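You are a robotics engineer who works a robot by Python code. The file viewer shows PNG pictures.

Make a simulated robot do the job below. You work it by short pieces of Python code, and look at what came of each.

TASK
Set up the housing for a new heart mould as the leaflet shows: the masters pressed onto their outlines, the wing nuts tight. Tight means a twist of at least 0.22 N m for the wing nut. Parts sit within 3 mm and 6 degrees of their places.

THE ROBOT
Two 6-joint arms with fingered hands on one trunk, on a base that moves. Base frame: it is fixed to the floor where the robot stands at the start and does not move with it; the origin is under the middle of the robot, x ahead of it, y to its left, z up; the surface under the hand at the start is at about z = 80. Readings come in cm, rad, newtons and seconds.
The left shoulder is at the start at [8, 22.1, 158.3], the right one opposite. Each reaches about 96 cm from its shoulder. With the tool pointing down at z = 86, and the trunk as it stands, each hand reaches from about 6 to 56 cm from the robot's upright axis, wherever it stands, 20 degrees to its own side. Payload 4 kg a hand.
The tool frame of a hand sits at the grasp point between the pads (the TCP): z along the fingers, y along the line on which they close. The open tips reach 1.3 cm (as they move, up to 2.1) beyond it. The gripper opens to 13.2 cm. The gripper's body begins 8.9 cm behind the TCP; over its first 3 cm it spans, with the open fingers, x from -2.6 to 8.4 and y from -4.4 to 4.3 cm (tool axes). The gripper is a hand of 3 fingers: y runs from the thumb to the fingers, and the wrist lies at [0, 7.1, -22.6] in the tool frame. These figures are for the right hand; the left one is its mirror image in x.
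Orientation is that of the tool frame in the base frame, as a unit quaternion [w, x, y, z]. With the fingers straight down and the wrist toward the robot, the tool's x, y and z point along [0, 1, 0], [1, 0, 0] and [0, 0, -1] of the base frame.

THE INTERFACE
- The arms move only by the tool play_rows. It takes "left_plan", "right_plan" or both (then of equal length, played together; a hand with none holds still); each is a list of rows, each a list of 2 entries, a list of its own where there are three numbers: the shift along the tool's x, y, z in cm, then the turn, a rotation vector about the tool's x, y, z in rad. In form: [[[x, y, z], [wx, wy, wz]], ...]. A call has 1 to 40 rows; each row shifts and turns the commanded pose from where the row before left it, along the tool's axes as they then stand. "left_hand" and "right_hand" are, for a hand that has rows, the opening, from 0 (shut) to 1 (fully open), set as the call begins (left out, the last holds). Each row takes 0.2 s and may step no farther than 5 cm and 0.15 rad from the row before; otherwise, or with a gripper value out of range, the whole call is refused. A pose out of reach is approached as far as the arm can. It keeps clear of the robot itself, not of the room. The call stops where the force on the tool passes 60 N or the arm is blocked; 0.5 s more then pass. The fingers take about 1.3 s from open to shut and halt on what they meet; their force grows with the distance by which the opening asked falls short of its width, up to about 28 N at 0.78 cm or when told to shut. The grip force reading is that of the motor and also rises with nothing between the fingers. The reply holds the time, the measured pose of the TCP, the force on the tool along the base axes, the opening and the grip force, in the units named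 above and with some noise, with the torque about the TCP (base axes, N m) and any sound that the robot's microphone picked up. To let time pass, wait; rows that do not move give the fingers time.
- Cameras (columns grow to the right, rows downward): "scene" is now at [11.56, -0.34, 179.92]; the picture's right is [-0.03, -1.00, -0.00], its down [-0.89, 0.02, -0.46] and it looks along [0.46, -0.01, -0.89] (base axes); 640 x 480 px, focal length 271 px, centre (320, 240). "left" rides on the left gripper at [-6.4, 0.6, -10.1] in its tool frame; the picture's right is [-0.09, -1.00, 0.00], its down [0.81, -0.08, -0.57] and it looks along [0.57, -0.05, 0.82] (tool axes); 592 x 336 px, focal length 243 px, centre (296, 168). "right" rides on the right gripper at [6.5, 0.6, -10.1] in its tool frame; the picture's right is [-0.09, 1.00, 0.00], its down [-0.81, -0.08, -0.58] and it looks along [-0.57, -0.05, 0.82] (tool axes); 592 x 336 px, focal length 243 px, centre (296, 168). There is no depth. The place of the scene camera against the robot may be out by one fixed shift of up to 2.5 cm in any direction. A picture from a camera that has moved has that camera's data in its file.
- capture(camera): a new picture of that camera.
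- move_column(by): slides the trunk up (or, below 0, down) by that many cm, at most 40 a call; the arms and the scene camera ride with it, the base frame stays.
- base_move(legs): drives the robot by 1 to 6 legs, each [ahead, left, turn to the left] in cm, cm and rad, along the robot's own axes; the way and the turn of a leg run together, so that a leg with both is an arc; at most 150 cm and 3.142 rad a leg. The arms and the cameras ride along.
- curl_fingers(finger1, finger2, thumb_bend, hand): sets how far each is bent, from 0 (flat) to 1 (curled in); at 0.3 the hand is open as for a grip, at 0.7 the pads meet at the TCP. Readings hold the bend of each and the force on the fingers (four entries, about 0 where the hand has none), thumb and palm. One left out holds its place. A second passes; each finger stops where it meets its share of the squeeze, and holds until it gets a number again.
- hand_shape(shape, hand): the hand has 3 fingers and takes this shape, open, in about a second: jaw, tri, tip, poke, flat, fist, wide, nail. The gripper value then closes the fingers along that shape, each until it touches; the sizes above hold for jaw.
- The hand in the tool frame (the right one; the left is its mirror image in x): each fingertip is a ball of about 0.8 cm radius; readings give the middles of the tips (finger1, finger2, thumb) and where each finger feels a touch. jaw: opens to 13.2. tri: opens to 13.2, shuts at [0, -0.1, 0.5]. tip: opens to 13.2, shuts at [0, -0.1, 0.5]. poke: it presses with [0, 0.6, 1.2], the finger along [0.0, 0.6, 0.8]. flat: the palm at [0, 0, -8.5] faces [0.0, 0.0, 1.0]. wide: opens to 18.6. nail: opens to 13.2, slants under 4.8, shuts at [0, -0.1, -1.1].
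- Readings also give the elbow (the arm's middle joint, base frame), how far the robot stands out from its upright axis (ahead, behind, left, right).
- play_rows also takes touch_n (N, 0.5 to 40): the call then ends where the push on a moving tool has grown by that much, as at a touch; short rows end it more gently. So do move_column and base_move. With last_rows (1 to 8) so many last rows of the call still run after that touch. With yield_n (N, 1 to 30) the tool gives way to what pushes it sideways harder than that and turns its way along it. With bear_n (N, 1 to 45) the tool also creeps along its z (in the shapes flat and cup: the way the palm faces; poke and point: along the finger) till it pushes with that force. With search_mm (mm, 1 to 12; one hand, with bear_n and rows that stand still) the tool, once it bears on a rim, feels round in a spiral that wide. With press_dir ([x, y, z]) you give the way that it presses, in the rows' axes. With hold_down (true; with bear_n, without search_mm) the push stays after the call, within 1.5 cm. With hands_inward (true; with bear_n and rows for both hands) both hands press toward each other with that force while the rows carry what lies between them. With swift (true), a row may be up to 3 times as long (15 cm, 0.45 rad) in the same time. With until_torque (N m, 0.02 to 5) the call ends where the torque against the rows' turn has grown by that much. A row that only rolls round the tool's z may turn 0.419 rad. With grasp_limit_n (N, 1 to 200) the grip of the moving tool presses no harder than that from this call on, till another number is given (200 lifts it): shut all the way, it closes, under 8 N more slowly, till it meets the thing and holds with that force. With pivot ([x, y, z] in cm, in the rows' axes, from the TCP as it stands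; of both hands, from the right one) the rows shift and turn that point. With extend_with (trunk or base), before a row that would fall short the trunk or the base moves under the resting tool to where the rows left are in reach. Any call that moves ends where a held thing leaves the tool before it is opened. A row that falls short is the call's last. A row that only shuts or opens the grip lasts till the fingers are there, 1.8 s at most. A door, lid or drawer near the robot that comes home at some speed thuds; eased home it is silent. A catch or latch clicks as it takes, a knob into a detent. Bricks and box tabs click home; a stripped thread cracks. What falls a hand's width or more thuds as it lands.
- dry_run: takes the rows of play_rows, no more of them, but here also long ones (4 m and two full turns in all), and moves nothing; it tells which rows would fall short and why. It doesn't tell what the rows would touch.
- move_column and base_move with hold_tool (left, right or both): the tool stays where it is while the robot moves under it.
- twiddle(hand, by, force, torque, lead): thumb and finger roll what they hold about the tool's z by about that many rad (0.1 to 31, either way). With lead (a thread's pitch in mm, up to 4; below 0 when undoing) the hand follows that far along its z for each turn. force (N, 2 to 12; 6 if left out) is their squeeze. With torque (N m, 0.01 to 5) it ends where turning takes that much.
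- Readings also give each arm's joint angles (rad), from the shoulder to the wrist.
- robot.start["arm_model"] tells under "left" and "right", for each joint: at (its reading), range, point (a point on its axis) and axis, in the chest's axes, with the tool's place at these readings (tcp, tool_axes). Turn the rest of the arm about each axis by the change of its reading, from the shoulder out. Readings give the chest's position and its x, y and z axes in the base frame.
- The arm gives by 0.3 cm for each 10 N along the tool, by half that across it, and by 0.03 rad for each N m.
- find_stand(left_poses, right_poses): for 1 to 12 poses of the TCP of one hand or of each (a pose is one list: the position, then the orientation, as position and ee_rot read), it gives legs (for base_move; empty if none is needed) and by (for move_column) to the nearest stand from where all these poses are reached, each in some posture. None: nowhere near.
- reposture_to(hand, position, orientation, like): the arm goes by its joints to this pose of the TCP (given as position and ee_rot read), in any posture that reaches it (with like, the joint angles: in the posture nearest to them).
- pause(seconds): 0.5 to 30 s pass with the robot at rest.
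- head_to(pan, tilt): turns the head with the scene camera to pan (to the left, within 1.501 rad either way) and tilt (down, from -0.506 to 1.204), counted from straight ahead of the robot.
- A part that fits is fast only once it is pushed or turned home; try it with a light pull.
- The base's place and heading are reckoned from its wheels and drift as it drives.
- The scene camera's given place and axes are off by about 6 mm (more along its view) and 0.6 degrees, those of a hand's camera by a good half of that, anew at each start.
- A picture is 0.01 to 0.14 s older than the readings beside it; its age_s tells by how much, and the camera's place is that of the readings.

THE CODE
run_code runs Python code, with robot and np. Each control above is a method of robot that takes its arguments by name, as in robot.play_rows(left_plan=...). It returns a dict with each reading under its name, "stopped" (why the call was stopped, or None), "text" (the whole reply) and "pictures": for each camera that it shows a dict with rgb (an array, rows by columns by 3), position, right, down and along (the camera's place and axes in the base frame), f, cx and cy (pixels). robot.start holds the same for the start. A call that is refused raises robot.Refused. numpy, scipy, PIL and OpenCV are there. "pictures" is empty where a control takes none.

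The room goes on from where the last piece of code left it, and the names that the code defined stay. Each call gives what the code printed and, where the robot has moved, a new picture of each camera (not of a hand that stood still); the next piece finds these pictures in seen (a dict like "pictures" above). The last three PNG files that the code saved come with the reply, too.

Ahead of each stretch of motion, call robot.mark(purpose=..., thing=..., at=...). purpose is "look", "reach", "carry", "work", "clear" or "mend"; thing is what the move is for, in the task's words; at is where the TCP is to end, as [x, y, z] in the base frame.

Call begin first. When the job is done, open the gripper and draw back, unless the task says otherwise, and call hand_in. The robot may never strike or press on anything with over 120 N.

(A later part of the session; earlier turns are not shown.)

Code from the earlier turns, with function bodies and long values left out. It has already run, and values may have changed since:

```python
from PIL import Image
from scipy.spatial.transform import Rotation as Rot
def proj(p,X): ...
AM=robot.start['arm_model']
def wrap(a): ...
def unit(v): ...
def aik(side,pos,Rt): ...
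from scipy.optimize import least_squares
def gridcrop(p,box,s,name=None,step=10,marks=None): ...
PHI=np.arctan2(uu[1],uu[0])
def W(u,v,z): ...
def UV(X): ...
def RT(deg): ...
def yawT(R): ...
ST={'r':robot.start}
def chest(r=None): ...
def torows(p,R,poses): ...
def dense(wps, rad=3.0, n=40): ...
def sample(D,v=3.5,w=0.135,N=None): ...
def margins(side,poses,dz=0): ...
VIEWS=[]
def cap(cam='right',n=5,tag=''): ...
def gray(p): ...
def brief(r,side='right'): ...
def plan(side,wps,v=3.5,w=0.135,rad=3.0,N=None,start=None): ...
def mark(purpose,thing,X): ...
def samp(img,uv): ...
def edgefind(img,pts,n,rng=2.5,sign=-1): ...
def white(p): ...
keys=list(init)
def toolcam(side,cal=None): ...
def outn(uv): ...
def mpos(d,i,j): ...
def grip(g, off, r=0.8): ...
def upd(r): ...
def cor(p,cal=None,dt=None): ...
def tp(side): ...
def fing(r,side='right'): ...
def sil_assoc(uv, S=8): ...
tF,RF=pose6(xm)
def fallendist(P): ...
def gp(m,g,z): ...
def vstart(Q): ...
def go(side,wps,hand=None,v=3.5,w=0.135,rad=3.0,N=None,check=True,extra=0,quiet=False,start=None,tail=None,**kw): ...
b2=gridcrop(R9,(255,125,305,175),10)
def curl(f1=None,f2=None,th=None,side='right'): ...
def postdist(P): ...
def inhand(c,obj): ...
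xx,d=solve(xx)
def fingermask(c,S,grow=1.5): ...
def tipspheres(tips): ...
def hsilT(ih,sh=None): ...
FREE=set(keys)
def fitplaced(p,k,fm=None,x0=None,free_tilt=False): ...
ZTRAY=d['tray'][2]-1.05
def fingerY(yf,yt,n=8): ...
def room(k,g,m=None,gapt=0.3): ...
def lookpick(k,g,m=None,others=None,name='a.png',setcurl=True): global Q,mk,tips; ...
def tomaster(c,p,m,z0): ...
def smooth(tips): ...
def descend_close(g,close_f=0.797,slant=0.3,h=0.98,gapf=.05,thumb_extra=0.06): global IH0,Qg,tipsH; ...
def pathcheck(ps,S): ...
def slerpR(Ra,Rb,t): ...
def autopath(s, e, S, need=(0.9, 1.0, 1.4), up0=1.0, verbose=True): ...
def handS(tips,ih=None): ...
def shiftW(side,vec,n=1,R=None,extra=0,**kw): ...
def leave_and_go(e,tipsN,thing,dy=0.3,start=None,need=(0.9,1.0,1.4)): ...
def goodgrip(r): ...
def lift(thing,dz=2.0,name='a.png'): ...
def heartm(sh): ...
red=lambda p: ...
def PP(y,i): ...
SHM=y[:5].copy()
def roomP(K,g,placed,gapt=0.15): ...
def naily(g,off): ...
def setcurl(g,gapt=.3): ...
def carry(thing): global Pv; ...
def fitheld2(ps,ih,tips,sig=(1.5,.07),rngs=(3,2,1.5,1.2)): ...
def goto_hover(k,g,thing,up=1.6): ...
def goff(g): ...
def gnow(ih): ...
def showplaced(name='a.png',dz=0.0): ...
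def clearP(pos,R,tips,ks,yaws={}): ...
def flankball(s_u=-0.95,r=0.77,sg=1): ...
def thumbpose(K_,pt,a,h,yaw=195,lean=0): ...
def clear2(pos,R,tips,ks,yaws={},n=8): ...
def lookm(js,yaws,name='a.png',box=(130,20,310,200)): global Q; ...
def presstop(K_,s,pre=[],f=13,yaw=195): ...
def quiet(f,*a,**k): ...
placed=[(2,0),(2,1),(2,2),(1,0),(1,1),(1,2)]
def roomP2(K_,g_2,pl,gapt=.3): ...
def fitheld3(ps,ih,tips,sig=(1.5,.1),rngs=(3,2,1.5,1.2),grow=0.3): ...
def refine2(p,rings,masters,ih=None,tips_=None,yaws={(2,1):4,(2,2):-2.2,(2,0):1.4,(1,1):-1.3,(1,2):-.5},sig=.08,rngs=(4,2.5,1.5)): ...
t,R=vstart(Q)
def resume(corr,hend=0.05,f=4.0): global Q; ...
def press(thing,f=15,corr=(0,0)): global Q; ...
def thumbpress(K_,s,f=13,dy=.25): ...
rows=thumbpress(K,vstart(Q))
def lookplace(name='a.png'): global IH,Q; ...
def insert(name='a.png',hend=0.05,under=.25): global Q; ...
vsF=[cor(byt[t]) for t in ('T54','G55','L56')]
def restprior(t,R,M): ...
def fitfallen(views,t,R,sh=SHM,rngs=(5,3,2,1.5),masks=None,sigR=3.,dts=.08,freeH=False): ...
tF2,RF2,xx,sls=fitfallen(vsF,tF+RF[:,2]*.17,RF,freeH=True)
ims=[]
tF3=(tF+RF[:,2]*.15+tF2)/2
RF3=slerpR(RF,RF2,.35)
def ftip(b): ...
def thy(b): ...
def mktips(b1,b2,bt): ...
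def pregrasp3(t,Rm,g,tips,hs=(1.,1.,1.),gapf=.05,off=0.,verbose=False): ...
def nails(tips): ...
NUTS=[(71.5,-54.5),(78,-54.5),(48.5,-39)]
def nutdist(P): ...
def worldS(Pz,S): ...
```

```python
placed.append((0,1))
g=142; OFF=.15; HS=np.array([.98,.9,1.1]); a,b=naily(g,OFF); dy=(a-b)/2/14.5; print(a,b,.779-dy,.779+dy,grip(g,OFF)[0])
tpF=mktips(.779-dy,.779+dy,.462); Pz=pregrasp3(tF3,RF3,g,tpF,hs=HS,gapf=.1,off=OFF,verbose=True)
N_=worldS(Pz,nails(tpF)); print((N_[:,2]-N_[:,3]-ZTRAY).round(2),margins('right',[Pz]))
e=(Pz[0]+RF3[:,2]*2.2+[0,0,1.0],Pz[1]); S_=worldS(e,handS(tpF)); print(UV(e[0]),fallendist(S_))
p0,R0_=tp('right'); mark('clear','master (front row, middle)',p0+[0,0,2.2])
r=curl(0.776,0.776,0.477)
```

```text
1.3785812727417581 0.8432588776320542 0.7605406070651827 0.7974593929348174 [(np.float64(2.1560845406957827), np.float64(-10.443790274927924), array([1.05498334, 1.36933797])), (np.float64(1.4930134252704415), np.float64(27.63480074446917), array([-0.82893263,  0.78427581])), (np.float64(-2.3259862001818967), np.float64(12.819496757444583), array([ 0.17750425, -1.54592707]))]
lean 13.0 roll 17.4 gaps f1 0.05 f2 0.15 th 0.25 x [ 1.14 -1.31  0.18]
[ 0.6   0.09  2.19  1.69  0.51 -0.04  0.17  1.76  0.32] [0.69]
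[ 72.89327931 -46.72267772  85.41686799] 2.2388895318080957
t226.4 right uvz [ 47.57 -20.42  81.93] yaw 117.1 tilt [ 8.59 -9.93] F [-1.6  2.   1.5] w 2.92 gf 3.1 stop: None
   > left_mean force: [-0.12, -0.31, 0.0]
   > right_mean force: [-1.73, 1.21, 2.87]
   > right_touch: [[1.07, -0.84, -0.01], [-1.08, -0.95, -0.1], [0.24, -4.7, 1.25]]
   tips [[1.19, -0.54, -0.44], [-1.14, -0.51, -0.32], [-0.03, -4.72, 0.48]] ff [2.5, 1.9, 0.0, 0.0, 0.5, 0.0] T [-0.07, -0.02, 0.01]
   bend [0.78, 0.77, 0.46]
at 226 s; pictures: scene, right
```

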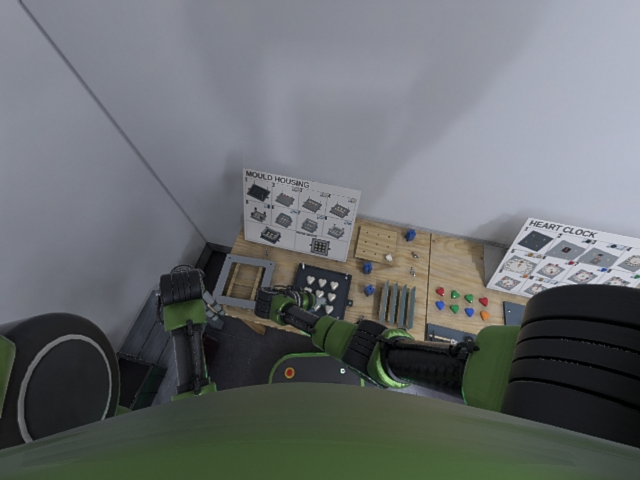

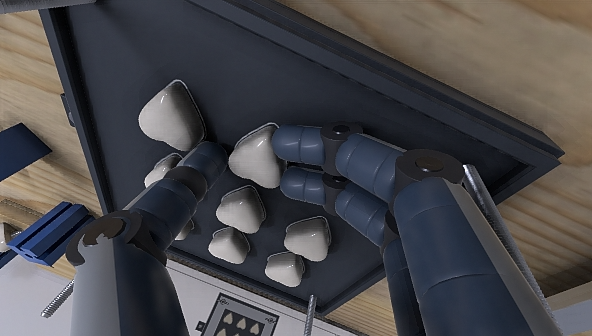

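```python
thing='master (fallen on the tray)'
def leave2(e,tipsN,thing,purpose='reach',dy=0.2,need=(0.8,1.0,1.4),at=None):
    s=tp('right'); ey=unit(np.r_[s[1][:2,1],0]); a=(s[0]+ey*dy+[0,0,.3],s[1]); b=(s[0]+ey*dy+[0,0,2.2],s[1])
    wps=autopath(b,e,handS(tipsN),need); mark(purpose,thing,e[0] if at is None else at)
    s0,ps,rows=plan('right',wps,v=3.0,rad=[2.5,5,2.5],start=b)
    print('fallen clear %.1f'%min(fallendist(worldS(p_,handS(tipsN))) for p_ in ps))
    rows=torows(*s,[a,(a[0]+[0,0,.6],a[1]),b])+rows
    t=robot.dry_run(right_plan=rows)['text']
    if 'every row is in reach' not in t: print(t); raise Exception('reach')
    r=upd(robot.play_rows(right_plan=rows)); brief(r)
    if r['stopped'] and 'held thing' in r['stopped']:
        s=tp('right'); b=(np.r_[s[0][:2],max(s[0][2]+.1,b[0][2])],s[1]); wps=[b]+autopath(b,e,handS(tipsN),need)
        r=go('right',wps,v=3.0,rad=[1,2.5,5,2.5],start=s)
    return r
e=(Pz[0]+RF3[:,2]*2.0+[0,0,1.2],Pz[1])
r=leave2(e,smooth(r['right_fingertips']),thing,'mend',at=Pz[0])
r=curl(.779-dy,.779+dy,.462)
```

```text
Traceback (most recent call last):
  File "code153", line 16, in <module>
    r=leave2(e,smooth(r['right_fingertips']),thing,'mend',at=Pz[0])
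  File "code153", line 4, in leave2
    wps=autopath(b,e,handS(tipsN),need); mark(purpose,thing,e[0] if at is None else at)
  File "code73", line 28, in autopath
    raise Exception('no path')
Exception: no path
at 226 s; pictures: none, as the robot has not moved
```

```python
s=tp('right'); ey=unit(np.r_[s[1][:2,1],0]); b=(s[0]+ey*.2+[0,0,2.2],s[1]); S_=handS(smooth(r['right_fingertips']))
print(pathcheck([b,b],S_),pathcheck([e,e],S_),margins('right',[b]),margins('right',[e]))
for H in (89,91,92):
    M=(s[0]+e[0])/2; M[2]=H; A_=b[0]+(e[0]-b[0])*.2; A_[2]=H; B_=e[0]-(e[0]-b[0])*.2; B_[2]=H
    wps=[(A_,slerpR(b[1],e[1],.2)),(M,slerpR(b[1],e[1],.5)),(B_,slerpR(b[1],e[1],.8)),e]
    ps=[b]+sample(dense([b]+wps,[2.5,5,2.5],n=12),3.0,.135); print(H,pathcheck(ps,S_).round(1),margins('right',ps))
```

```text
[ 1.27205596 14.96166904 18.18949398] [18.14536026  7.03095235 15.94449995] [0.14] [0.62]
89 [1.1 3.  9.7] [0.14, 0.15, 0.2, 0.28, 0.41, 0.59, 0.79, 0.86, 0.85, 0.72, 0.28, -0.13, -5, 0.41, 0.56, 0.62]
91 [ 1.6  5.  10.3] [0.14, 0.14, 0.17, 0.22, 0.31, 0.46, 0.65, 0.8, 0.79, 0.79, 0.52, 0.12, -5, 0.2, 0.42, 0.56, 0.62]
92 [ 1.5  6.  10.6] [0.14, 0.13, 0.15, 0.2, 0.27, 0.42, 0.62, 0.77, 0.75, 0.76, 0.5, 0.1, -5, 0.2, 0.42, 0.56, 0.62]
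at 226 s; pictures: none, as the robot has not moved
```

```python
print([(j['range']) for j in robot.start['arm_model']['right']['joints']] if 'joints' in robot.start['arm_model']['right'] else robot.start['arm_model']['right'])
c_,A_c=chest()
for p_,R_ in ps[::2]+[e,Pz]:
    print(round(yawT(R_)%360),[(q_.round(2).tolist(),round(m_,2)) for q_,m_ in aik('right',A_c.T@(p_-c_),A_c.T@R_) if q_[3]>.2 and m_>-.3])
print(ST['r']['right_joint angles'])
```

```text
{'at': [0.21729, 0.72361, 0.0, 0.62343, -0.15429, -2.02615, -0.23614], 'range': [[-1.8675, 1.8675], [-1.15192, 2.16421], [0.0, 0.0], [0.03491, 2.56563], [-2.86234, 2.86234], [-2.00713, 2.00713], [-3.00197, 3.00197]], 'point': [[7.33, -21.94, 10.42], [7.37, -21.95, 0.06], [14.68, -23.57, -8.34], [34.49, -27.94, -25.41], [44.12, -30.06, -31.5], [66.28, -34.96, -36.57], [61.82, -34.96, -41.96]], 'axis': [[0.004, -0.0008, -1.0], [-0.2156, -0.9765, -0.0001], [0.0, 0.0, 0.0], [-0.2156, -0.9765, -0.0001], [0.953, -0.2104, -0.2179], [-0.1803, -0.9721, 0.1499], [-0.6376, -0.0005, -0.7703]], 'slides': [False, False, False, False, False, False, False], 'tcp': [59.36, -34.97, -59.18], 'tool_axes': [[0.0001, 1.0, -0.0008], [1.0, -0.0001, 0.0067], [0.0067, -0.0008, -1.0]]}
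117 [([-0.99, 0.19, 0.0, 1.01, 2.49, 1.87, 2.42], np.float64(0.14)), ([-0.99, 0.19, 0.0, 1.01, -0.65, -1.87, -0.72], np.float64(0.14))]
123 [([-0.94, 0.05, 0.0, 1.31, 2.4, 1.85, 2.21], np.float64(0.16)), ([-0.94, 0.05, 0.0, 1.31, -0.74, -1.85, -0.93], np.float64(0.15))]
132 [([-0.84, -0.1, 0.0, 1.6, 2.33, 1.73, 1.96], np.float64(0.27)), ([-0.84, -0.1, 0.0, 1.6, -0.82, -1.73, -1.18], np.float64(0.27))]
144 [([-0.63, -0.24, 0.0, 1.76, 2.34, 1.39, 1.7], np.float64(0.52)), ([-0.63, -0.24, 0.0, 1.76, -0.8, -1.39, -1.44], np.float64(0.62))]
156 [([-0.32, -0.31, 0.0, 1.81, 2.52, 0.99, 1.32], np.float64(0.35)), ([-0.32, -0.31, 0.0, 1.81, -0.63, -0.99, -1.82], np.float64(0.75))]
168 [([0.03, -0.28, 0.0, 1.78, 3.01, 0.73, 0.63], np.float64(-0.15)), ([0.03, -0.28, 0.0, 1.78, -0.13, -0.73, -2.51], np.float64(0.5))]
180 [([0.31, -0.16, 0.0, 1.63, -2.69, 0.78, -0.09], np.float64(0.17)), ([0.31, -0.16, 0.0, 1.63, 0.45, -0.78, 3.05], np.float64(-0.05))]
190 [([0.45, 0.01, 0.0, 1.32, -2.36, 0.86, -0.56], np.float64(0.5)), ([0.45, 0.01, 0.0, 1.32, 0.78, -0.86, 2.59], np.float64(0.42))]
194 [([0.51, 0.13, 0.0, 1.12, -2.24, 0.9, -0.76], np.float64(0.62)), ([0.51, 0.13, 0.0, 1.12, 0.9, -0.9, 2.38], np.float64(0.62))]
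194 [([0.51, 0.13, 0.0, 1.12, -2.24, 0.9, -0.76], np.float64(0.62)), ([0.51, 0.13, 0.0, 1.12, 0.9, -0.9, 2.38], np.float64(0.62))]
194 [([0.48, 0.14, 0.0, 1.02, -2.18, 0.83, -0.83], np.float64(0.68)), ([0.48, 0.14, 0.0, 1.02, 0.96, -0.83, 2.31], np.float64(0.69))]
[-1.0, 0.222, 0.0, 0.901, -0.635, -1.808, -0.667]
at 226 s; pictures: none, as the robot has not moved
```

```python
def qof(side,p,R,dz=0,sg=-1):
    c,A=chest(); s=[t for t in aik(side,A.T@(p-c-[0,0,dz]),A.T@R) if t[0][3]>0.03 and t[0][5]*sg>0]
    return max(s,key=lambda t:t[1]) if s else (np.full(7,np.nan),-9)
for (u_,v_,z_) in ((52,-24,92),(58,-30,92),(58,-30,97),(64,-36,92),(64,-36,97),(70,-42,92),(74,-42,87)):
    print((u_,v_,z_),[(y_,round(float(qof('right',W(u_,v_,z_),RT(y_))[1]),2)) for y_ in range(120,-200,-30)])
print([ (y_,qof('right',W(74.5,-39.2,82.5),RT(y_)@Rot.from_rotvec([.2,0,0]).as_matrix())[0].round(2).tolist()) for y_ in (200,230,260,280,300)])
```

```text
(52, -24, 92) [(120, 0.13), (90, -0.1), (60, -0.22), (30, -0.2), (0, -0.05), (-30, 0.2), (-60, 0.52), (-90, 0.79), (-120, 0.19), (-150, 0.38), (-180, 0.79)]
(58, -30, 92) [(120, 0.27), (90, 0.0), (60, -0.18), (30, -0.22), (0, -0.13), (-30, 0.07), (-60, 0.37), (-90, 0.71), (-120, 0.54), (-150, -0.01), (-180, 0.74)]
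(58, -30, 97) [(120, 0.16), (90, -0.12), (60, -0.32), (30, -0.37), (0, -0.27), (-30, -0.05), (-60, 0.25), (-90, 0.59), (-120, 0.48), (-150, -0.02), (-180, 0.64)]
(64, -36, 92) [(120, 0.42), (90, 0.12), (60, -0.1), (30, -0.2), (0, -0.17), (-30, -0.01), (-60, 0.25), (-90, 0.57), (-120, 0.8), (-150, 0.09), (-180, 0.44)]
(64, -36, 97) [(120, 0.31), (90, 0.0), (60, -0.23), (30, -0.35), (0, -0.31), (-30, -0.14), (-60, 0.13), (-90, 0.46), (-120, 0.71), (-150, 0.07), (-180, 0.39)]
(70, -42, 92) [(120, 0.56), (90, 0.25), (60, 0.01), (30, -0.13), (0, -0.15), (-30, -0.04), (-60, 0.18), (-90, 0.47), (-120, 0.8), (-150, 0.37), (-180, 0.16)]
(74, -42, 87) [(120, 0.72), (90, 0.43), (60, 0.24), (30, 0.15), (0, 0.14), (-30, 0.2), (-60, 0.36), (-90, 0.62), (-120, 0.94), (-150, 0.46), (-180, 0.17)]
[(200, [0.09, 0.02, 0.0, 1.18, 0.38, -0.33, 2.68]), (230, [0.24, 0.11, 0.0, 1.08, 0.99, -0.76, 1.72]), (260, [0.3, 0.29, 0.0, 0.83, 0.99, -1.18, 1.3]), (280, [0.3, 0.48, 0.0, 0.51, 0.91, -1.35, 1.01]), (300, [nan, nan, nan, nan, nan, nan, nan])]
at 226 s; pictures: none, as the robot has not moved
```

```python
def splitR(R):
    z=R[:,2]; ax=np.cross([0,0,-1],z); s_=np.linalg.norm(ax); tv=ax/max(s_,1e-9)*np.arctan2(s_,-z[2])
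    return tv,yawT(Rot.from_rotvec(-tv).as_matrix()@R)
def joinR(tv,y): return Rot.from_rotvec(tv).as_matrix()@RT(y)
def shoulder(side='right'):
    c,A=chest(); return c+A@np.array(AM[side]['point'][1])
def spinpath(s,e,pts,dyaw,lean=0.35,n=200,rad=3.,side='right',ease=None):
    tv0,y0=splitR(s[1]); tv1,y1=splitR(e[1]); y1=y0+dyaw+np.degrees(wrap(np.radians(y1-y0-dyaw)))
    D=np.array([p for p,_ in dense([(p,np.eye(3)) for p in [s[0]]+pts+[e[0]]],rad)]); L=np.r_[0,np.cumsum(np.linalg.norm(np.diff(D,axis=0),axis=1)+1e-9)]; L/=L[-1]
    out=[]; sh=shoulder(side)
    for t in np.linspace(0,1,n):
        p=np.array([np.interp(t,L,D[:,k]) for k in range(3)]); a=t if ease is None else np.interp(t,ease[0],ease[1]); y=y0+(y1-y0)*a
        az=unit(np.r_[(p-sh)[:2],0]); rel=np.radians(y)+PHI-np.arctan2(az[1],az[0]); w=max(0,np.cos(wrap(rel)/1.25))**1.5 if abs(wrap(rel))<1.96 else 0
        w*=min(1,a/.12,(1-a)/.12) if 0<a<1 else 0
        tvb=tv0*max(0,1-a/.3)+tv1*max(0,1-(1-a)/.3)
        out.append((p,joinR(tvb+np.cross([0,0,-1],az)*lean*w,y)))
    return out
def qpath(ps,side='right'):
    Q_=[qof(side,*p_) for p_ in ps]; q=np.array([a for a,_ in Q_]); return q,np.array([m for _,m in Q_])
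def rackdist(P):
    Q_=np.maximum(np.abs(P[:,:2]-[56,-50])-[8,6],0); return (np.sqrt((Q_**2).sum(1)+np.maximum(P[:,2]-86.5,0)**2)-P[:,3]).min()
s=tp('right'); ey=unit(np.r_[s[1][:2,1],0]); b=(s[0]+ey*.2+[0,0,2.2],s[1]); S_=handS(smooth(r['right_fingertips']))
pts=[W(48.5,-21,90.5),W(60,-33,91),W(70,-45,90)]
D=spinpath(b,e,pts,-283,ease=([0,.08,1],[0,0,1])); ps=[b]+sample(D,3.0,.147); q,mg=qpath(ps)
print(len(ps),mg.round(2),np.abs(np.diff(q,axis=0)).max(0).round(2)); print(pathcheck(ps,S_).round(1),min(rackdist(worldS(p_,S_)) for p_ in ps),min(fallendist(worldS(p_,S_)) for p_ in ps),min(nutdist(worldS(p_,S_)) for p_ in ps))
```

```text
39 [ 0.14  0.1   0.03 -0.   -0.01  0.    0.04  0.07  0.08  0.09  0.1   0.1
  0.1   0.1   0.11  0.11  0.11  0.12  0.14  0.15  0.18  0.21  0.24  0.28
  0.33  0.38  0.43  0.48  0.53  0.58  0.64  0.7   0.76  0.83  0.9   0.85
  0.74  0.66  0.62] [0.07 0.05 0.   0.13 0.08 0.07 0.11]
[1.4 4.4 9.4] 4.7074095357192185 2.1761015316965837 5.125350796962625
at 226 s; pictures: none, as the robot has not moved
```

```python
pts=[W(49,-21.5,90.3),W(60,-33,90.5),W(70,-45,89.5)]
def mkspin(b):
    D=spinpath(b,e,pts,-283,lean=.47,ease=([0,.13,1],[0,0.0,1])); ps=[b]+sample(D,4.5,.149); q,mg=qpath(ps)
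    print(len(ps)-1,'rows, margin',mg.min().round(2),'clear',pathcheck(ps,S_).round(1),'rack %.1f fallen %.1f'%(min(rackdist(worldS(p_,S_)) for p_ in ps),min(fallendist(worldS(p_,S_)) for p_ in ps))); return ps,mg
ps,mg=mkspin(b); print(mg.round(2))
assert mg.min()>.03 and len(ps)<=41
a=(s[0]+ey*.2+[0,0,.3],s[1])
r=upd(robot.play_rows(right_plan=torows(*s,[a,(a[0]+[0,0,.7],a[1]),b]))); brief(r)
b2=tp('right'); ps,mg=mkspin(b2); rows=torows(*b2,ps[1:])
t=robot.dry_run(right_plan=rows)['text']; print(t[:300])
if 'every row is in reach' in t and mg.min()>.02 and pathcheck(ps,S_)[0]>.8 and b2[0][2]>83:
    mark('mend',thing,Pz[0]); r=upd(robot.play_rows(right_plan=rows)); brief(r); print(r['right_joint angles'])
    r=curl(.779-dy,.779+dy,.462)
```

```text
38 rows, margin 0.0 clear [1.5 3.9 9.3] rack 4.3 fallen 2.2
[0.14 0.08 0.01 0.   0.02 0.05 0.11 0.17 0.19 0.21 0.23 0.24 0.25 0.25
 0.24 0.24 0.24 0.23 0.23 0.24 0.25 0.27 0.29 0.32 0.35 0.4  0.45 0.49
 0.53 0.58 0.64 0.7  0.76 0.83 0.9  0.86 0.74 0.66 0.62]
Traceback (most recent call last):
  File "code158", line 6, in <module>
    assert mg.min()>.03 and len(ps)<=41
           ^^^^^^^^^^^^^^^^^^^^^^^^^^^^
AssertionError
at 226 s; pictures: none, as the robot has not moved
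```

```python
pts=[W(49.5,-22.5,87.3),W(54,-31,89),W(62,-39,90.3),W(71,-45.5,89)]
ps,mg=mkspin(b); print(mg.round(2))
assert mg.min()>.03 and len(ps)<=41 and pathcheck(ps,S_)[0]>.9
a=(s[0]+ey*.2+[0,0,.3],s[1])
r=upd(robot.play_rows(right_plan=torows(*s,[a,(a[0]+[0,0,.7],a[1]),b]))); brief(r)
b2=tp('right'); ps,mg=mkspin(b2); rows=torows(*b2,ps[1:])
t=robot.dry_run(right_plan=rows)['text']; print(t[:300])
if 'every row is in reach' in t and mg.min()>.02 and pathcheck(ps,S_)[0]>.8 and b2[0][2]>83:
    mark('mend',thing,Pz[0]); r=upd(robot.play_rows(right_plan=rows)); brief(r); print(r['right_joint angles'])
    r=curl(.779-dy,.779+dy,.462)
```

```text
38 rows, margin 0.07 clear [ 1.7  3.7 10.1] rack 3.7 fallen 2.2
[0.14 0.1  0.08 0.07 0.09 0.12 0.17 0.22 0.24 0.26 0.28 0.29 0.3  0.29
 0.29 0.28 0.27 0.26 0.25 0.25 0.25 0.26 0.28 0.3  0.34 0.38 0.43 0.48
 0.52 0.57 0.64 0.7  0.76 0.83 0.9  0.86 0.74 0.66 0.62]
t227.5 right uvz [ 47.48 -20.3   82.69] yaw 116.9 tilt [ 8.63 -9.9 ] F [-0.1 -0.1 -1.1] w 2.98 gf 0.1 stop: stopped in row 3 (right hand): the held thing left the tool; the commanded pose is now the measured one
   > stopped in row 3 (right hand): the held thing left the tool; the commanded pose is now the measured one
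38 rows, margin 0.07 clear [ 1.6  3.7 10.1] rack 3.7 fallen 2.2
every row is in reach
right fingertips at the last pose, as now bent (base frame): [[83.3, -27.6, 85.3], [82.1, -25.8, 86.4], [86.2, -24.3, 85.3]]
at 228 s; pictures: scene, right
```

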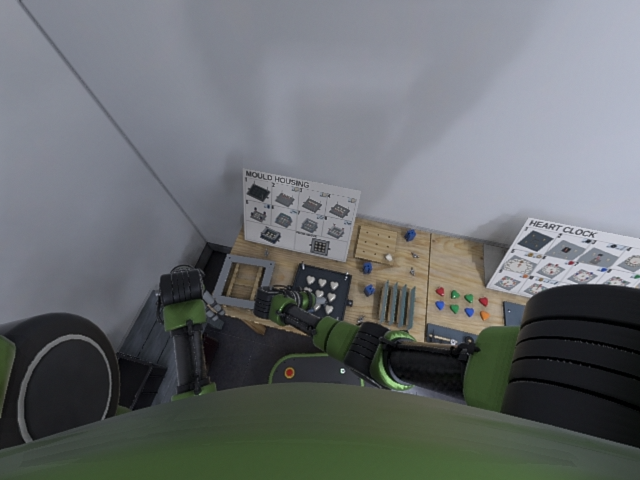

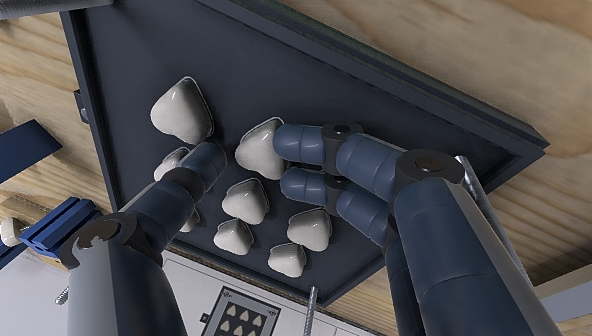

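```python
Q=cap('right',n=8,tag='P%d'%len(VIEWS)); refine2(Q,FREE,placed); t_=np.array(r['right_fingertips']); fm=fingermask(toolcam('right'),fingerY(t_[:2,1],t_[2,1],12),2)
for j in [(0,1),(0,0),(2,1),(2,2)]: fitplaced(Q,j,fm=fm)
s=tp('right'); b=(s[0]+[0,0,1.5],s[1]); ps,mg=mkspin(b); rows=torows(*s,ps); print(len(rows))
t=robot.dry_run(right_plan=rows)['text']; print(t[:200])
assert 'every row is in reach' in t and mg.min()>.02 and pathcheck(ps,S_)[0]>.8
mark('mend',thing,Pz[0]); r=upd(robot.play_rows(right_plan=rows)); brief(r); print(r['right_joint angles'],UV(e[0]))
r=curl(.779-dy,.779+dy,.462)
```

```text
plate fit: n [0, 45, 52, 41, 42, 7, 39, 37, 7] rms 0.26 dt [-0.02 -0.03 -0.12]
placed (0, 1) off [-0.    0.01  0.02] yaw -0.4 tilt [-0.  0.] rms 0.30 n 70
placed (0, 0) off [-0. -0.  0.] yaw 0.9 tilt [0.1 0. ] rms 0.29 n 69
placed (2, 1) off [ 0.01 -0.03  0.01] yaw 6.2 tilt [ 0.1 -0. ] rms 0.29 n 60
placed (2, 2) off [ 0.   -0.02  0.01] yaw -2.6 tilt [-0.1  0. ] rms 0.30 n 55
38 rows, margin 0.07 clear [ 1.8  3.7 10.1] rack 3.7 fallen 2.2
39
every row is in reach
right fingertips at the last pose, as now bent (base frame): [[83.2, -27.6, 85.3], [82.1, -25.8, 86.4], [86.2, -24.3, 85.3]]
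t236.2 right uvz [ 72.95 -46.53  85.49] yaw 194.4 tilt [-4.94 25.9 ] F [-1.3  1.  -0.6] w 3.0 gf 0.2 stop: None
[0.511, 0.108, 0.0, 1.152, 0.895, -0.913, 2.389] [ 72.82002451 -46.60003251  85.47689697]
t237.1 right uvz [ 72.75 -46.45  85.57] yaw 194.5 tilt [-4.98 25.89] F [ 0.1  0.2 -0.5] w 3.37 gf 0.1 stop: None
   > left_mean force: [0.05, 0.02, 0.2]
   > right_mean force: [0.04, -0.09, -0.03]
   tips [[1.19, -0.21, -0.36], [-1.18, -0.72, -0.65], [0.04, -4.9, 0.45]] ff [0.1, 0.0, 0.0, 0.0, 0.0, 0.0] T [0.0, 0.01, 0.03]
   bend [0.76, 0.79, 0.47]
at 237 s; pictures: scene, right
```

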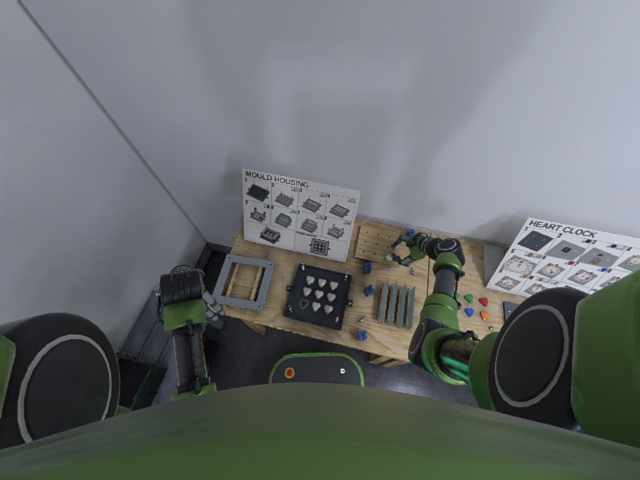

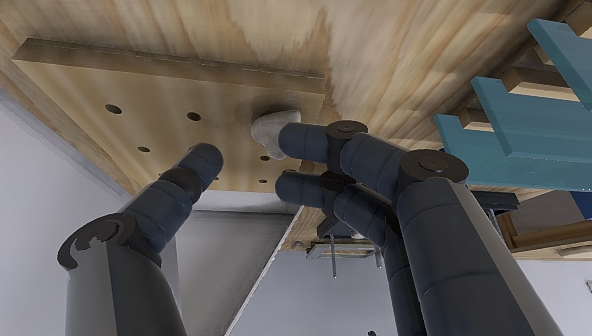

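```python
Q=cap('right',n=10,tag='F%d'%len(VIEWS)); tips=np.array(ST['r']['right_fingertips'])
def refine_holes(p,ks,sig=.1):
    p['dt']=np.zeros(3); c=cor(p); t_=np.array(ST['r']['right_fingertips']); fm=fingermask(toolcam('right'),fingerY(t_[:2,1],t_[2,1],12),6); obs=[]
    th=np.linspace(0,2*np.pi,24,endpoint=False); img=gray(p)
    for rng in (3,1.5):
        c=cor(p); obs=[]
        for k_ in ks:
            m=mpos(d,*k_); X=np.array([W(m[0]+RH*np.cos(a),m[1]+RH*np.sin(a),ZTRAY) for a in th]); uv=proj(c,X)
            if uv.min()<4 or uv[:,0].max()>588 or uv[:,1].max()>332 or samp(fm,uv).max()>.2: continue
            n=outn(uv); tt_,gs=edgefind(img,uv,n,rng,sign=1); obs.append((X,n,uv+n*tt_[:,None],np.clip(gs/15,0,1)))
        X,n,e_,w=[np.concatenate(a) for a in zip(*obs)]
        o=least_squares(lambda y: np.r_[(((proj(cor(p,dt=y[:3]),X)-e_)*n).sum(1)-y[3])*.4*w,(y[:3]-[0,0,-.08])/sig*.3],np.r_[p['dt'],0],loss='soft_l1',f_scale=.2); p['dt']=o.x[:3]
    print('holes',len(obs),'dt',o.x.round(2),'rms %.2f'%np.sqrt((o.fun[:-3]**2).sum()/((.4*w)**2).sum())); return [proj(cor(p),a[0]) for a in obs]
RH=.34
hs_=refine_holes(Q,[k_ for k_ in keys if k_!=(0,0)])
fm=fingermask(toolcam('right'),tipspheres(tips),1)
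t4,R4,xx,sl4=fitfallen([cor(Q)],tF3,RF3,masks=[fm],dts=.02,sigR=2.5)
t5,R5,xx5,sl5=fitfallen([cor(Q)]+vsF,t4,R4,masks=[fm,None,None,None],dts=.08,sigR=2.5)
a=gridcrop(Q,(230,90,330,190),6,step=20); b_im=gridcrop(Q,(230,90,330,190),6,step=20,marks=hs_+[sl4[0]])
Image.fromarray(np.hstack([a,b_im])).save('a.png'); gridcrop(Q,(0,20,360,220),3.5,'b.png',step=20,marks=hs_+[sl5[0]])
```

```text
holes 5 dt [ 0.13 -0.01 -0.06 -0.57] rms 0.31
fallen [ 73.84 -44.3   82.44] n [ 0.38  -0.601  0.703] lobes [0.558 0.755 0.344] tilt 45.3 dH 0.00 dts [-0.   -0.   -0.01] rms 0.22 [75]
fallen [ 73.92 -44.31  82.33] n [ 0.296 -0.588  0.753] lobes [0.614 0.721 0.321] tilt 41.2 dH 0.00 dts [ 0.06 -0.04 -0.07 -0.08 -0.02  0.14  0.06 -0.03 -0.24 -0.04  0.1   0.09] rms 0.47 [70, 91, 89, 98]
at 237 s; pictures: a.png, b.png
```

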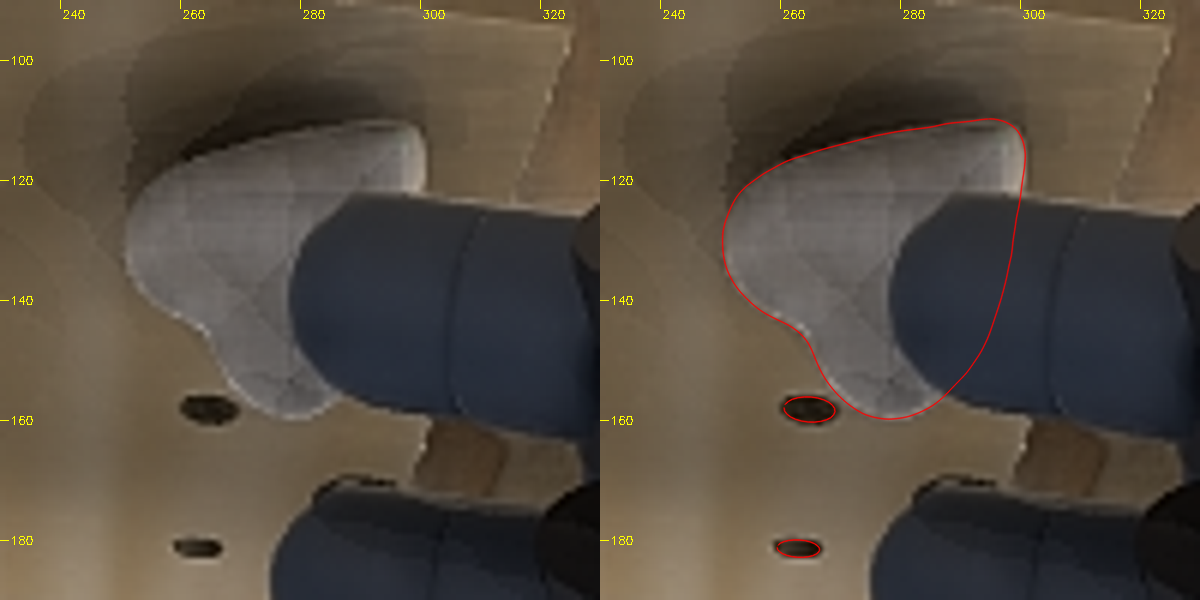

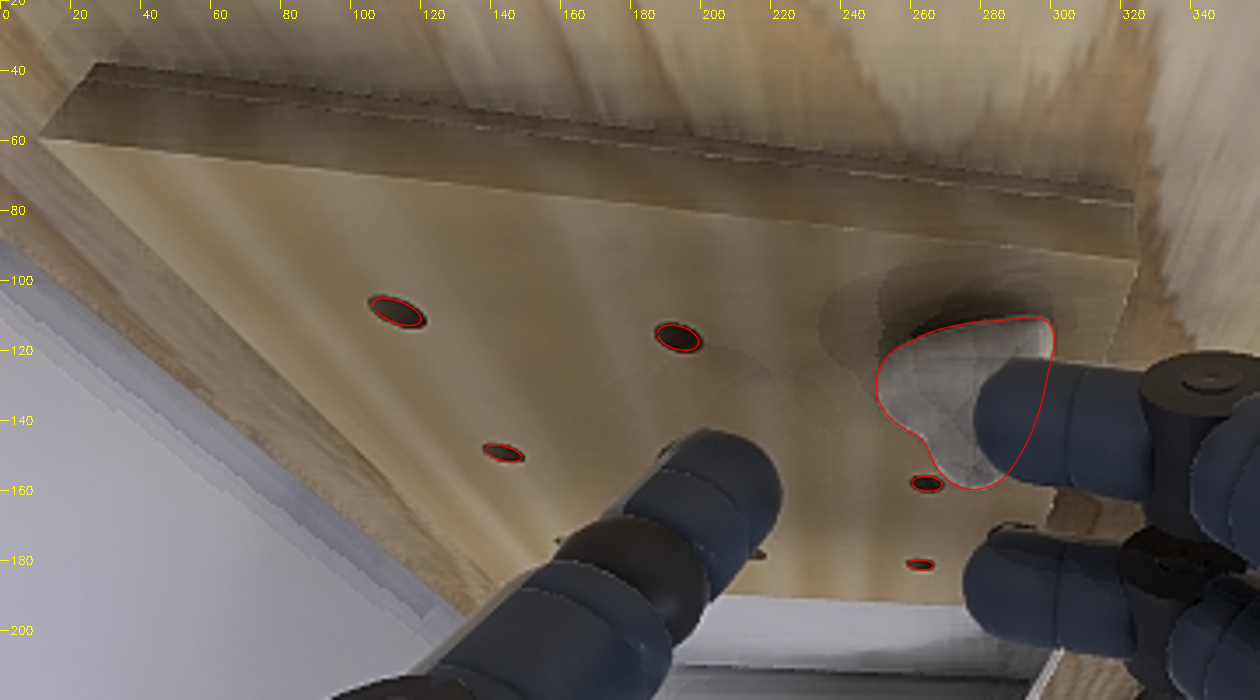

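```python
t6=t4+unit(t4-cor(Q)['position'])*.08; R6=R4; print(UV(t6))
tps=smooth(tips); tps[2,2]=.43
Pz=pregrasp3(t6,R6,g,tps,hs=HS,gapf=.12,off=OFF,verbose=True)
N_=worldS(Pz,nails(tps)); print((N_[:,2]-N_[:,3]-ZTRAY).round(2),margins('right',[Pz]))
P1=(Pz[0]+R6[:,2]*.95+[0,0,.1],Pz[1]); s=vstart(Q); print(UV(P1[0]-s[0]))
r=go('right',[(P1[0]+R6[:,2]*.6+[0,0,.1],P1[1]),P1],v=.6,w=.04,rad=0,start=s,touch_n=2.5); fing(r)
Q=cap('right',n=10,tag='F%d'%len(VIEWS)); hs_=refine_holes(Q,[k_ for k_ in keys if k_!=(0,0)])
fm=fingermask(toolcam('right'),tipspheres(np.array(r['right_fingertips'])),1)
t7,R7,xx,sl7=fitfallen([cor(Q)],t6,R6,masks=[fm],dts=.02,sigR=2.)
c=cor(Q); print('balls in master frame',((c['t']+tps@c['R'].T-t6)@R6).round(2),'goal',((Pz[0]+tps@Pz[1].T-t6)@R6).round(2))
a=gridcrop(Q,(200,90,330,210),5,step=20); b_im=gridcrop(Q,(200,90,330,210),5,step=20,marks=hs_+[sl7[0]]); Image.fromarray(np.hstack([a,b_im])).save('a.png')
```

```text
[ 73.8360449  -44.23973436  82.38927425]
lean 13.7 roll 11.8 gaps f1 0.06 f2 0.18 th 0.26 x [ 1.14 -1.27  0.13]
[0.8  0.21 2.38 1.78 0.84 0.19 0.28 1.85 0.54] [0.81]
[-0.60524447  0.55758246 -1.7815573 ]
t238.6 right uvz [ 72.24 -45.9   83.84] yaw 196.0 tilt [-5.91 30.57] F [-0.8 -0.1 -0.4] w 3.34 gf 0.1 stop: None
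   tips [[1.19, -0.21, -0.36], [-1.18, -0.72, -0.65], [0.04, -4.9, 0.45]] ff [0.0, 0.0, 0.1, 0.1, 0.0, 0.0] T [0.0, 0.0, 0.03]
holes 5 dt [ 0.02 -0.09 -0.16 -0.46] rms 0.34
fallen [ 73.84 -44.36  82.45] n [ 0.372 -0.616  0.694] lobes [0.562 0.745 0.36 ] tilt 46.0 dH 0.00 dts [ 0.   -0.   -0.01] rms 0.18 [70]
balls in master frame [[-2.4   0.62  1.99]
 [-0.49  2.18  1.91]
 [ 1.99 -1.55  2.13]] goal [[-2.36  0.58  0.98]
 [-0.44  2.15  0.9 ]
 [ 2.05 -1.57  1.1 ]]
at 239 s; pictures: scene, right, a.png
```

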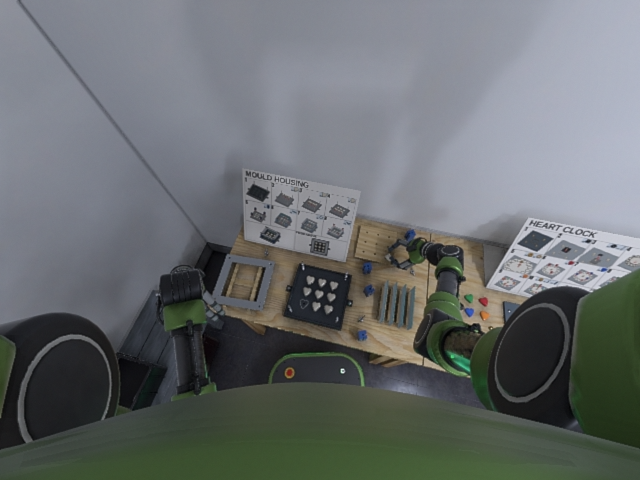

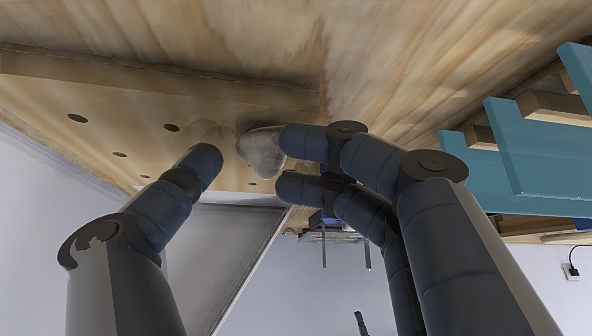

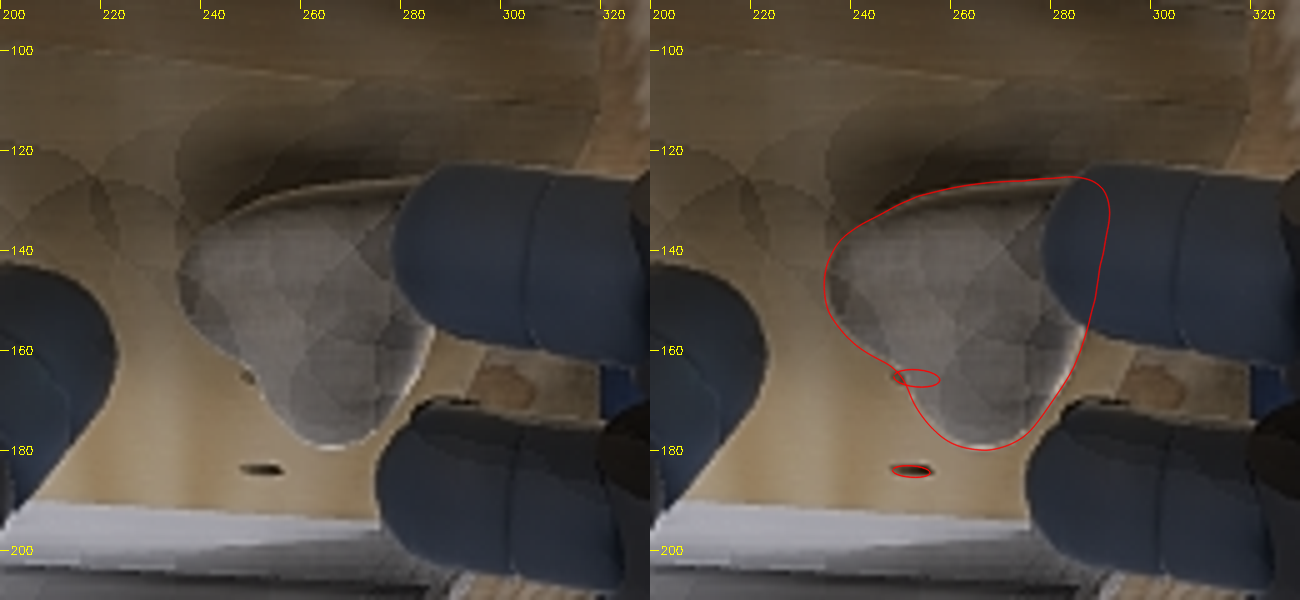

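```python
t8=(t6+t7+unit(t7-c['position'])*.08)/2; R8=slerpR(R6,R7,.5)
Pz=pregrasp3(t8,R8,g,tps,hs=np.array([.95,.88,1.03]),gapf=.13,off=OFF,verbose=True)
N_=worldS(Pz,nails(tps)); print((N_[:,2]-N_[:,3]-ZTRAY).round(2))
r=go('right',[Pz],v=.3,w=.04,rad=0,start=vstart(Q),touch_n=2.5); fing(r)
Qg0=cap('right',n=6,tag='F%d'%len(VIEWS)); fm=fingermask(toolcam('right'),tipspheres(np.array(r['right_fingertips'])),1)
IHp=inhand(dict(t=Pz[0],R=Pz[1]),(t8,R8))
ihx=fitheld3([(white(Qg0)*2,1)],IHp,tps,sig=(2,.12)); print(((tps-ihx[0])@ihx[1]).round(2))
a=gridcrop(Qg0,(200,100,320,210),5,step=20); b_im=gridcrop(Qg0,(200,100,320,210),5,step=20,marks=[hsilT(ihx)]); Image.fromarray(np.hstack([a,b_im])).save('a.png')
```

```text
lean 13.1 roll 11.4 gaps f1 0.07 f2 0.19 th 0.25 x [ 1.14 -1.27  0.12]
[0.78 0.17 2.38 1.77 0.83 0.17 0.25 1.84 0.51]
t240.0 right uvz [ 71.87 -45.34  82.97] yaw 196.6 tilt [-6.53 31.39] F [ 0.3 -0.1 -0.2] w 3.34 gf 0.1 stop: None
   tips [[1.19, -0.21, -0.36], [-1.18, -0.72, -0.65], [0.04, -4.9, 0.45]] ff [0.0, 0.1, 0.1, 0.0, 0.1, 0.0] T [-0.01, 0.0, 0.02]
held: shift [ 0.   -0.01  0.09] rot [-0.5  0.5  0.5] rms 0.21 n [78] peg in tool [-0.03 -2.19  0.77] g 141.3
[[-2.37  0.61  0.85]
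 [-0.45  2.16  0.81]
 [ 2.02 -1.58  0.95]]
at 240 s; pictures: scene, right, a.png
```

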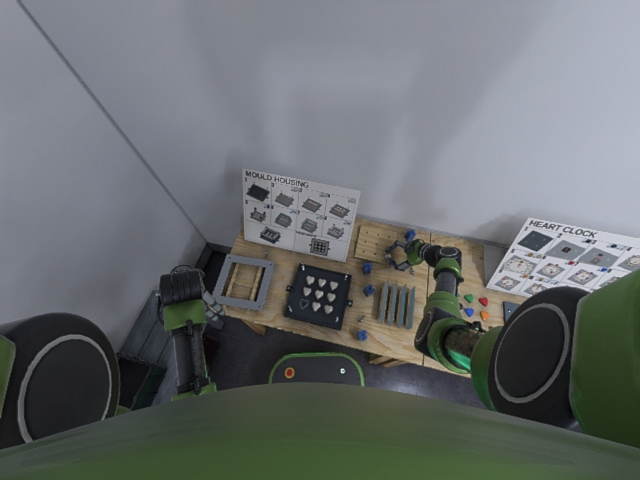

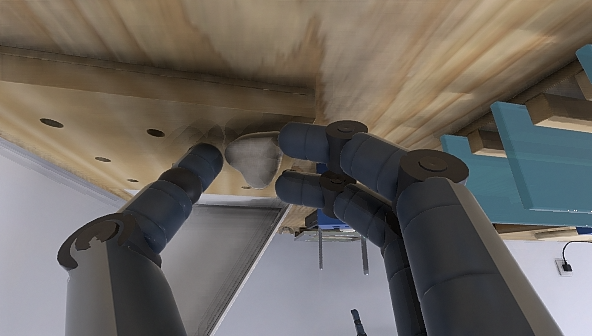

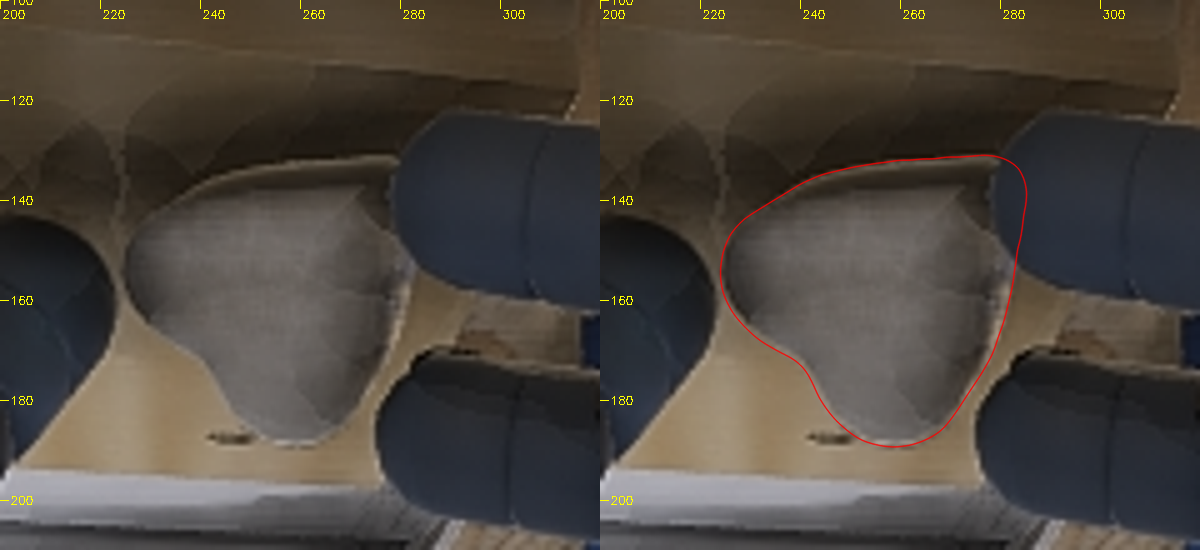

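```python
r=curl(0.777,0.815,0.53); tipsH=np.array(r['right_fingertips']); IH0=ihx
Qg=cap('right',tag='G%d'%len(VIEWS))
print([None if p_ is None else ((np.array(p_)-IH0[0])@IH0[1]).round(2).tolist() for p_ in r.get('right_touch',[])])
ih=fitheld3([(white(Qg)*2,1)],ihx,tipsH,sig=(3,.15),rngs=(5,4,3,2,1.5,1.2)); print(((smooth(tipsH)-ih[0])@ih[1]).round(2))
a=gridcrop(Qg,(200,100,320,210),5,step=20); b_im=gridcrop(Qg,(200,100,320,210),5,step=20,marks=[hsilT(ih)]); Image.fromarray(np.hstack([a,b_im])).save('a.png')
```

```text
t241.1 right uvz [ 71.87 -45.3   82.99] yaw 196.6 tilt [-6.51 31.4 ] F [ 0.1 -0.3  0.8] w 2.66 gf 7.8 stop: None
   > left_mean force: [-0.02, -0.27, -0.07]
   > right_mean force: [0.04, -0.01, 0.36]
   > right_touch: [[0.93, -0.76, 0.27], [-0.7, -1.28, -0.1], [0.15, -3.67, 0.57]]
   tips [[1.19, -0.32, -0.29], [-1.23, -0.67, -0.96], [0.04, -4.24, 0.43]] ff [3.6, 4.3, 0.1, 0.1, 7.9, 0.1] T [-0.02, -0.05, -0.02]
   bend [0.76, 0.8, 0.5]
[[-1.74, 0.3, 0.32], [-0.31, 1.3, 0.5], [0.99, -0.98, 0.56]]
held: shift [-0.18  0.12  0.07] rot [ 2.1  0.5 -1.9] rms 0.27 n [69] peg in tool [ 0.   -2.    0.66] g 143.6
[[-2.12  0.36  0.71]
 [-0.41  2.18  0.94]
 [ 1.73 -1.2   0.83]]
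at 241 s; pictures: scene, right, a.png
```

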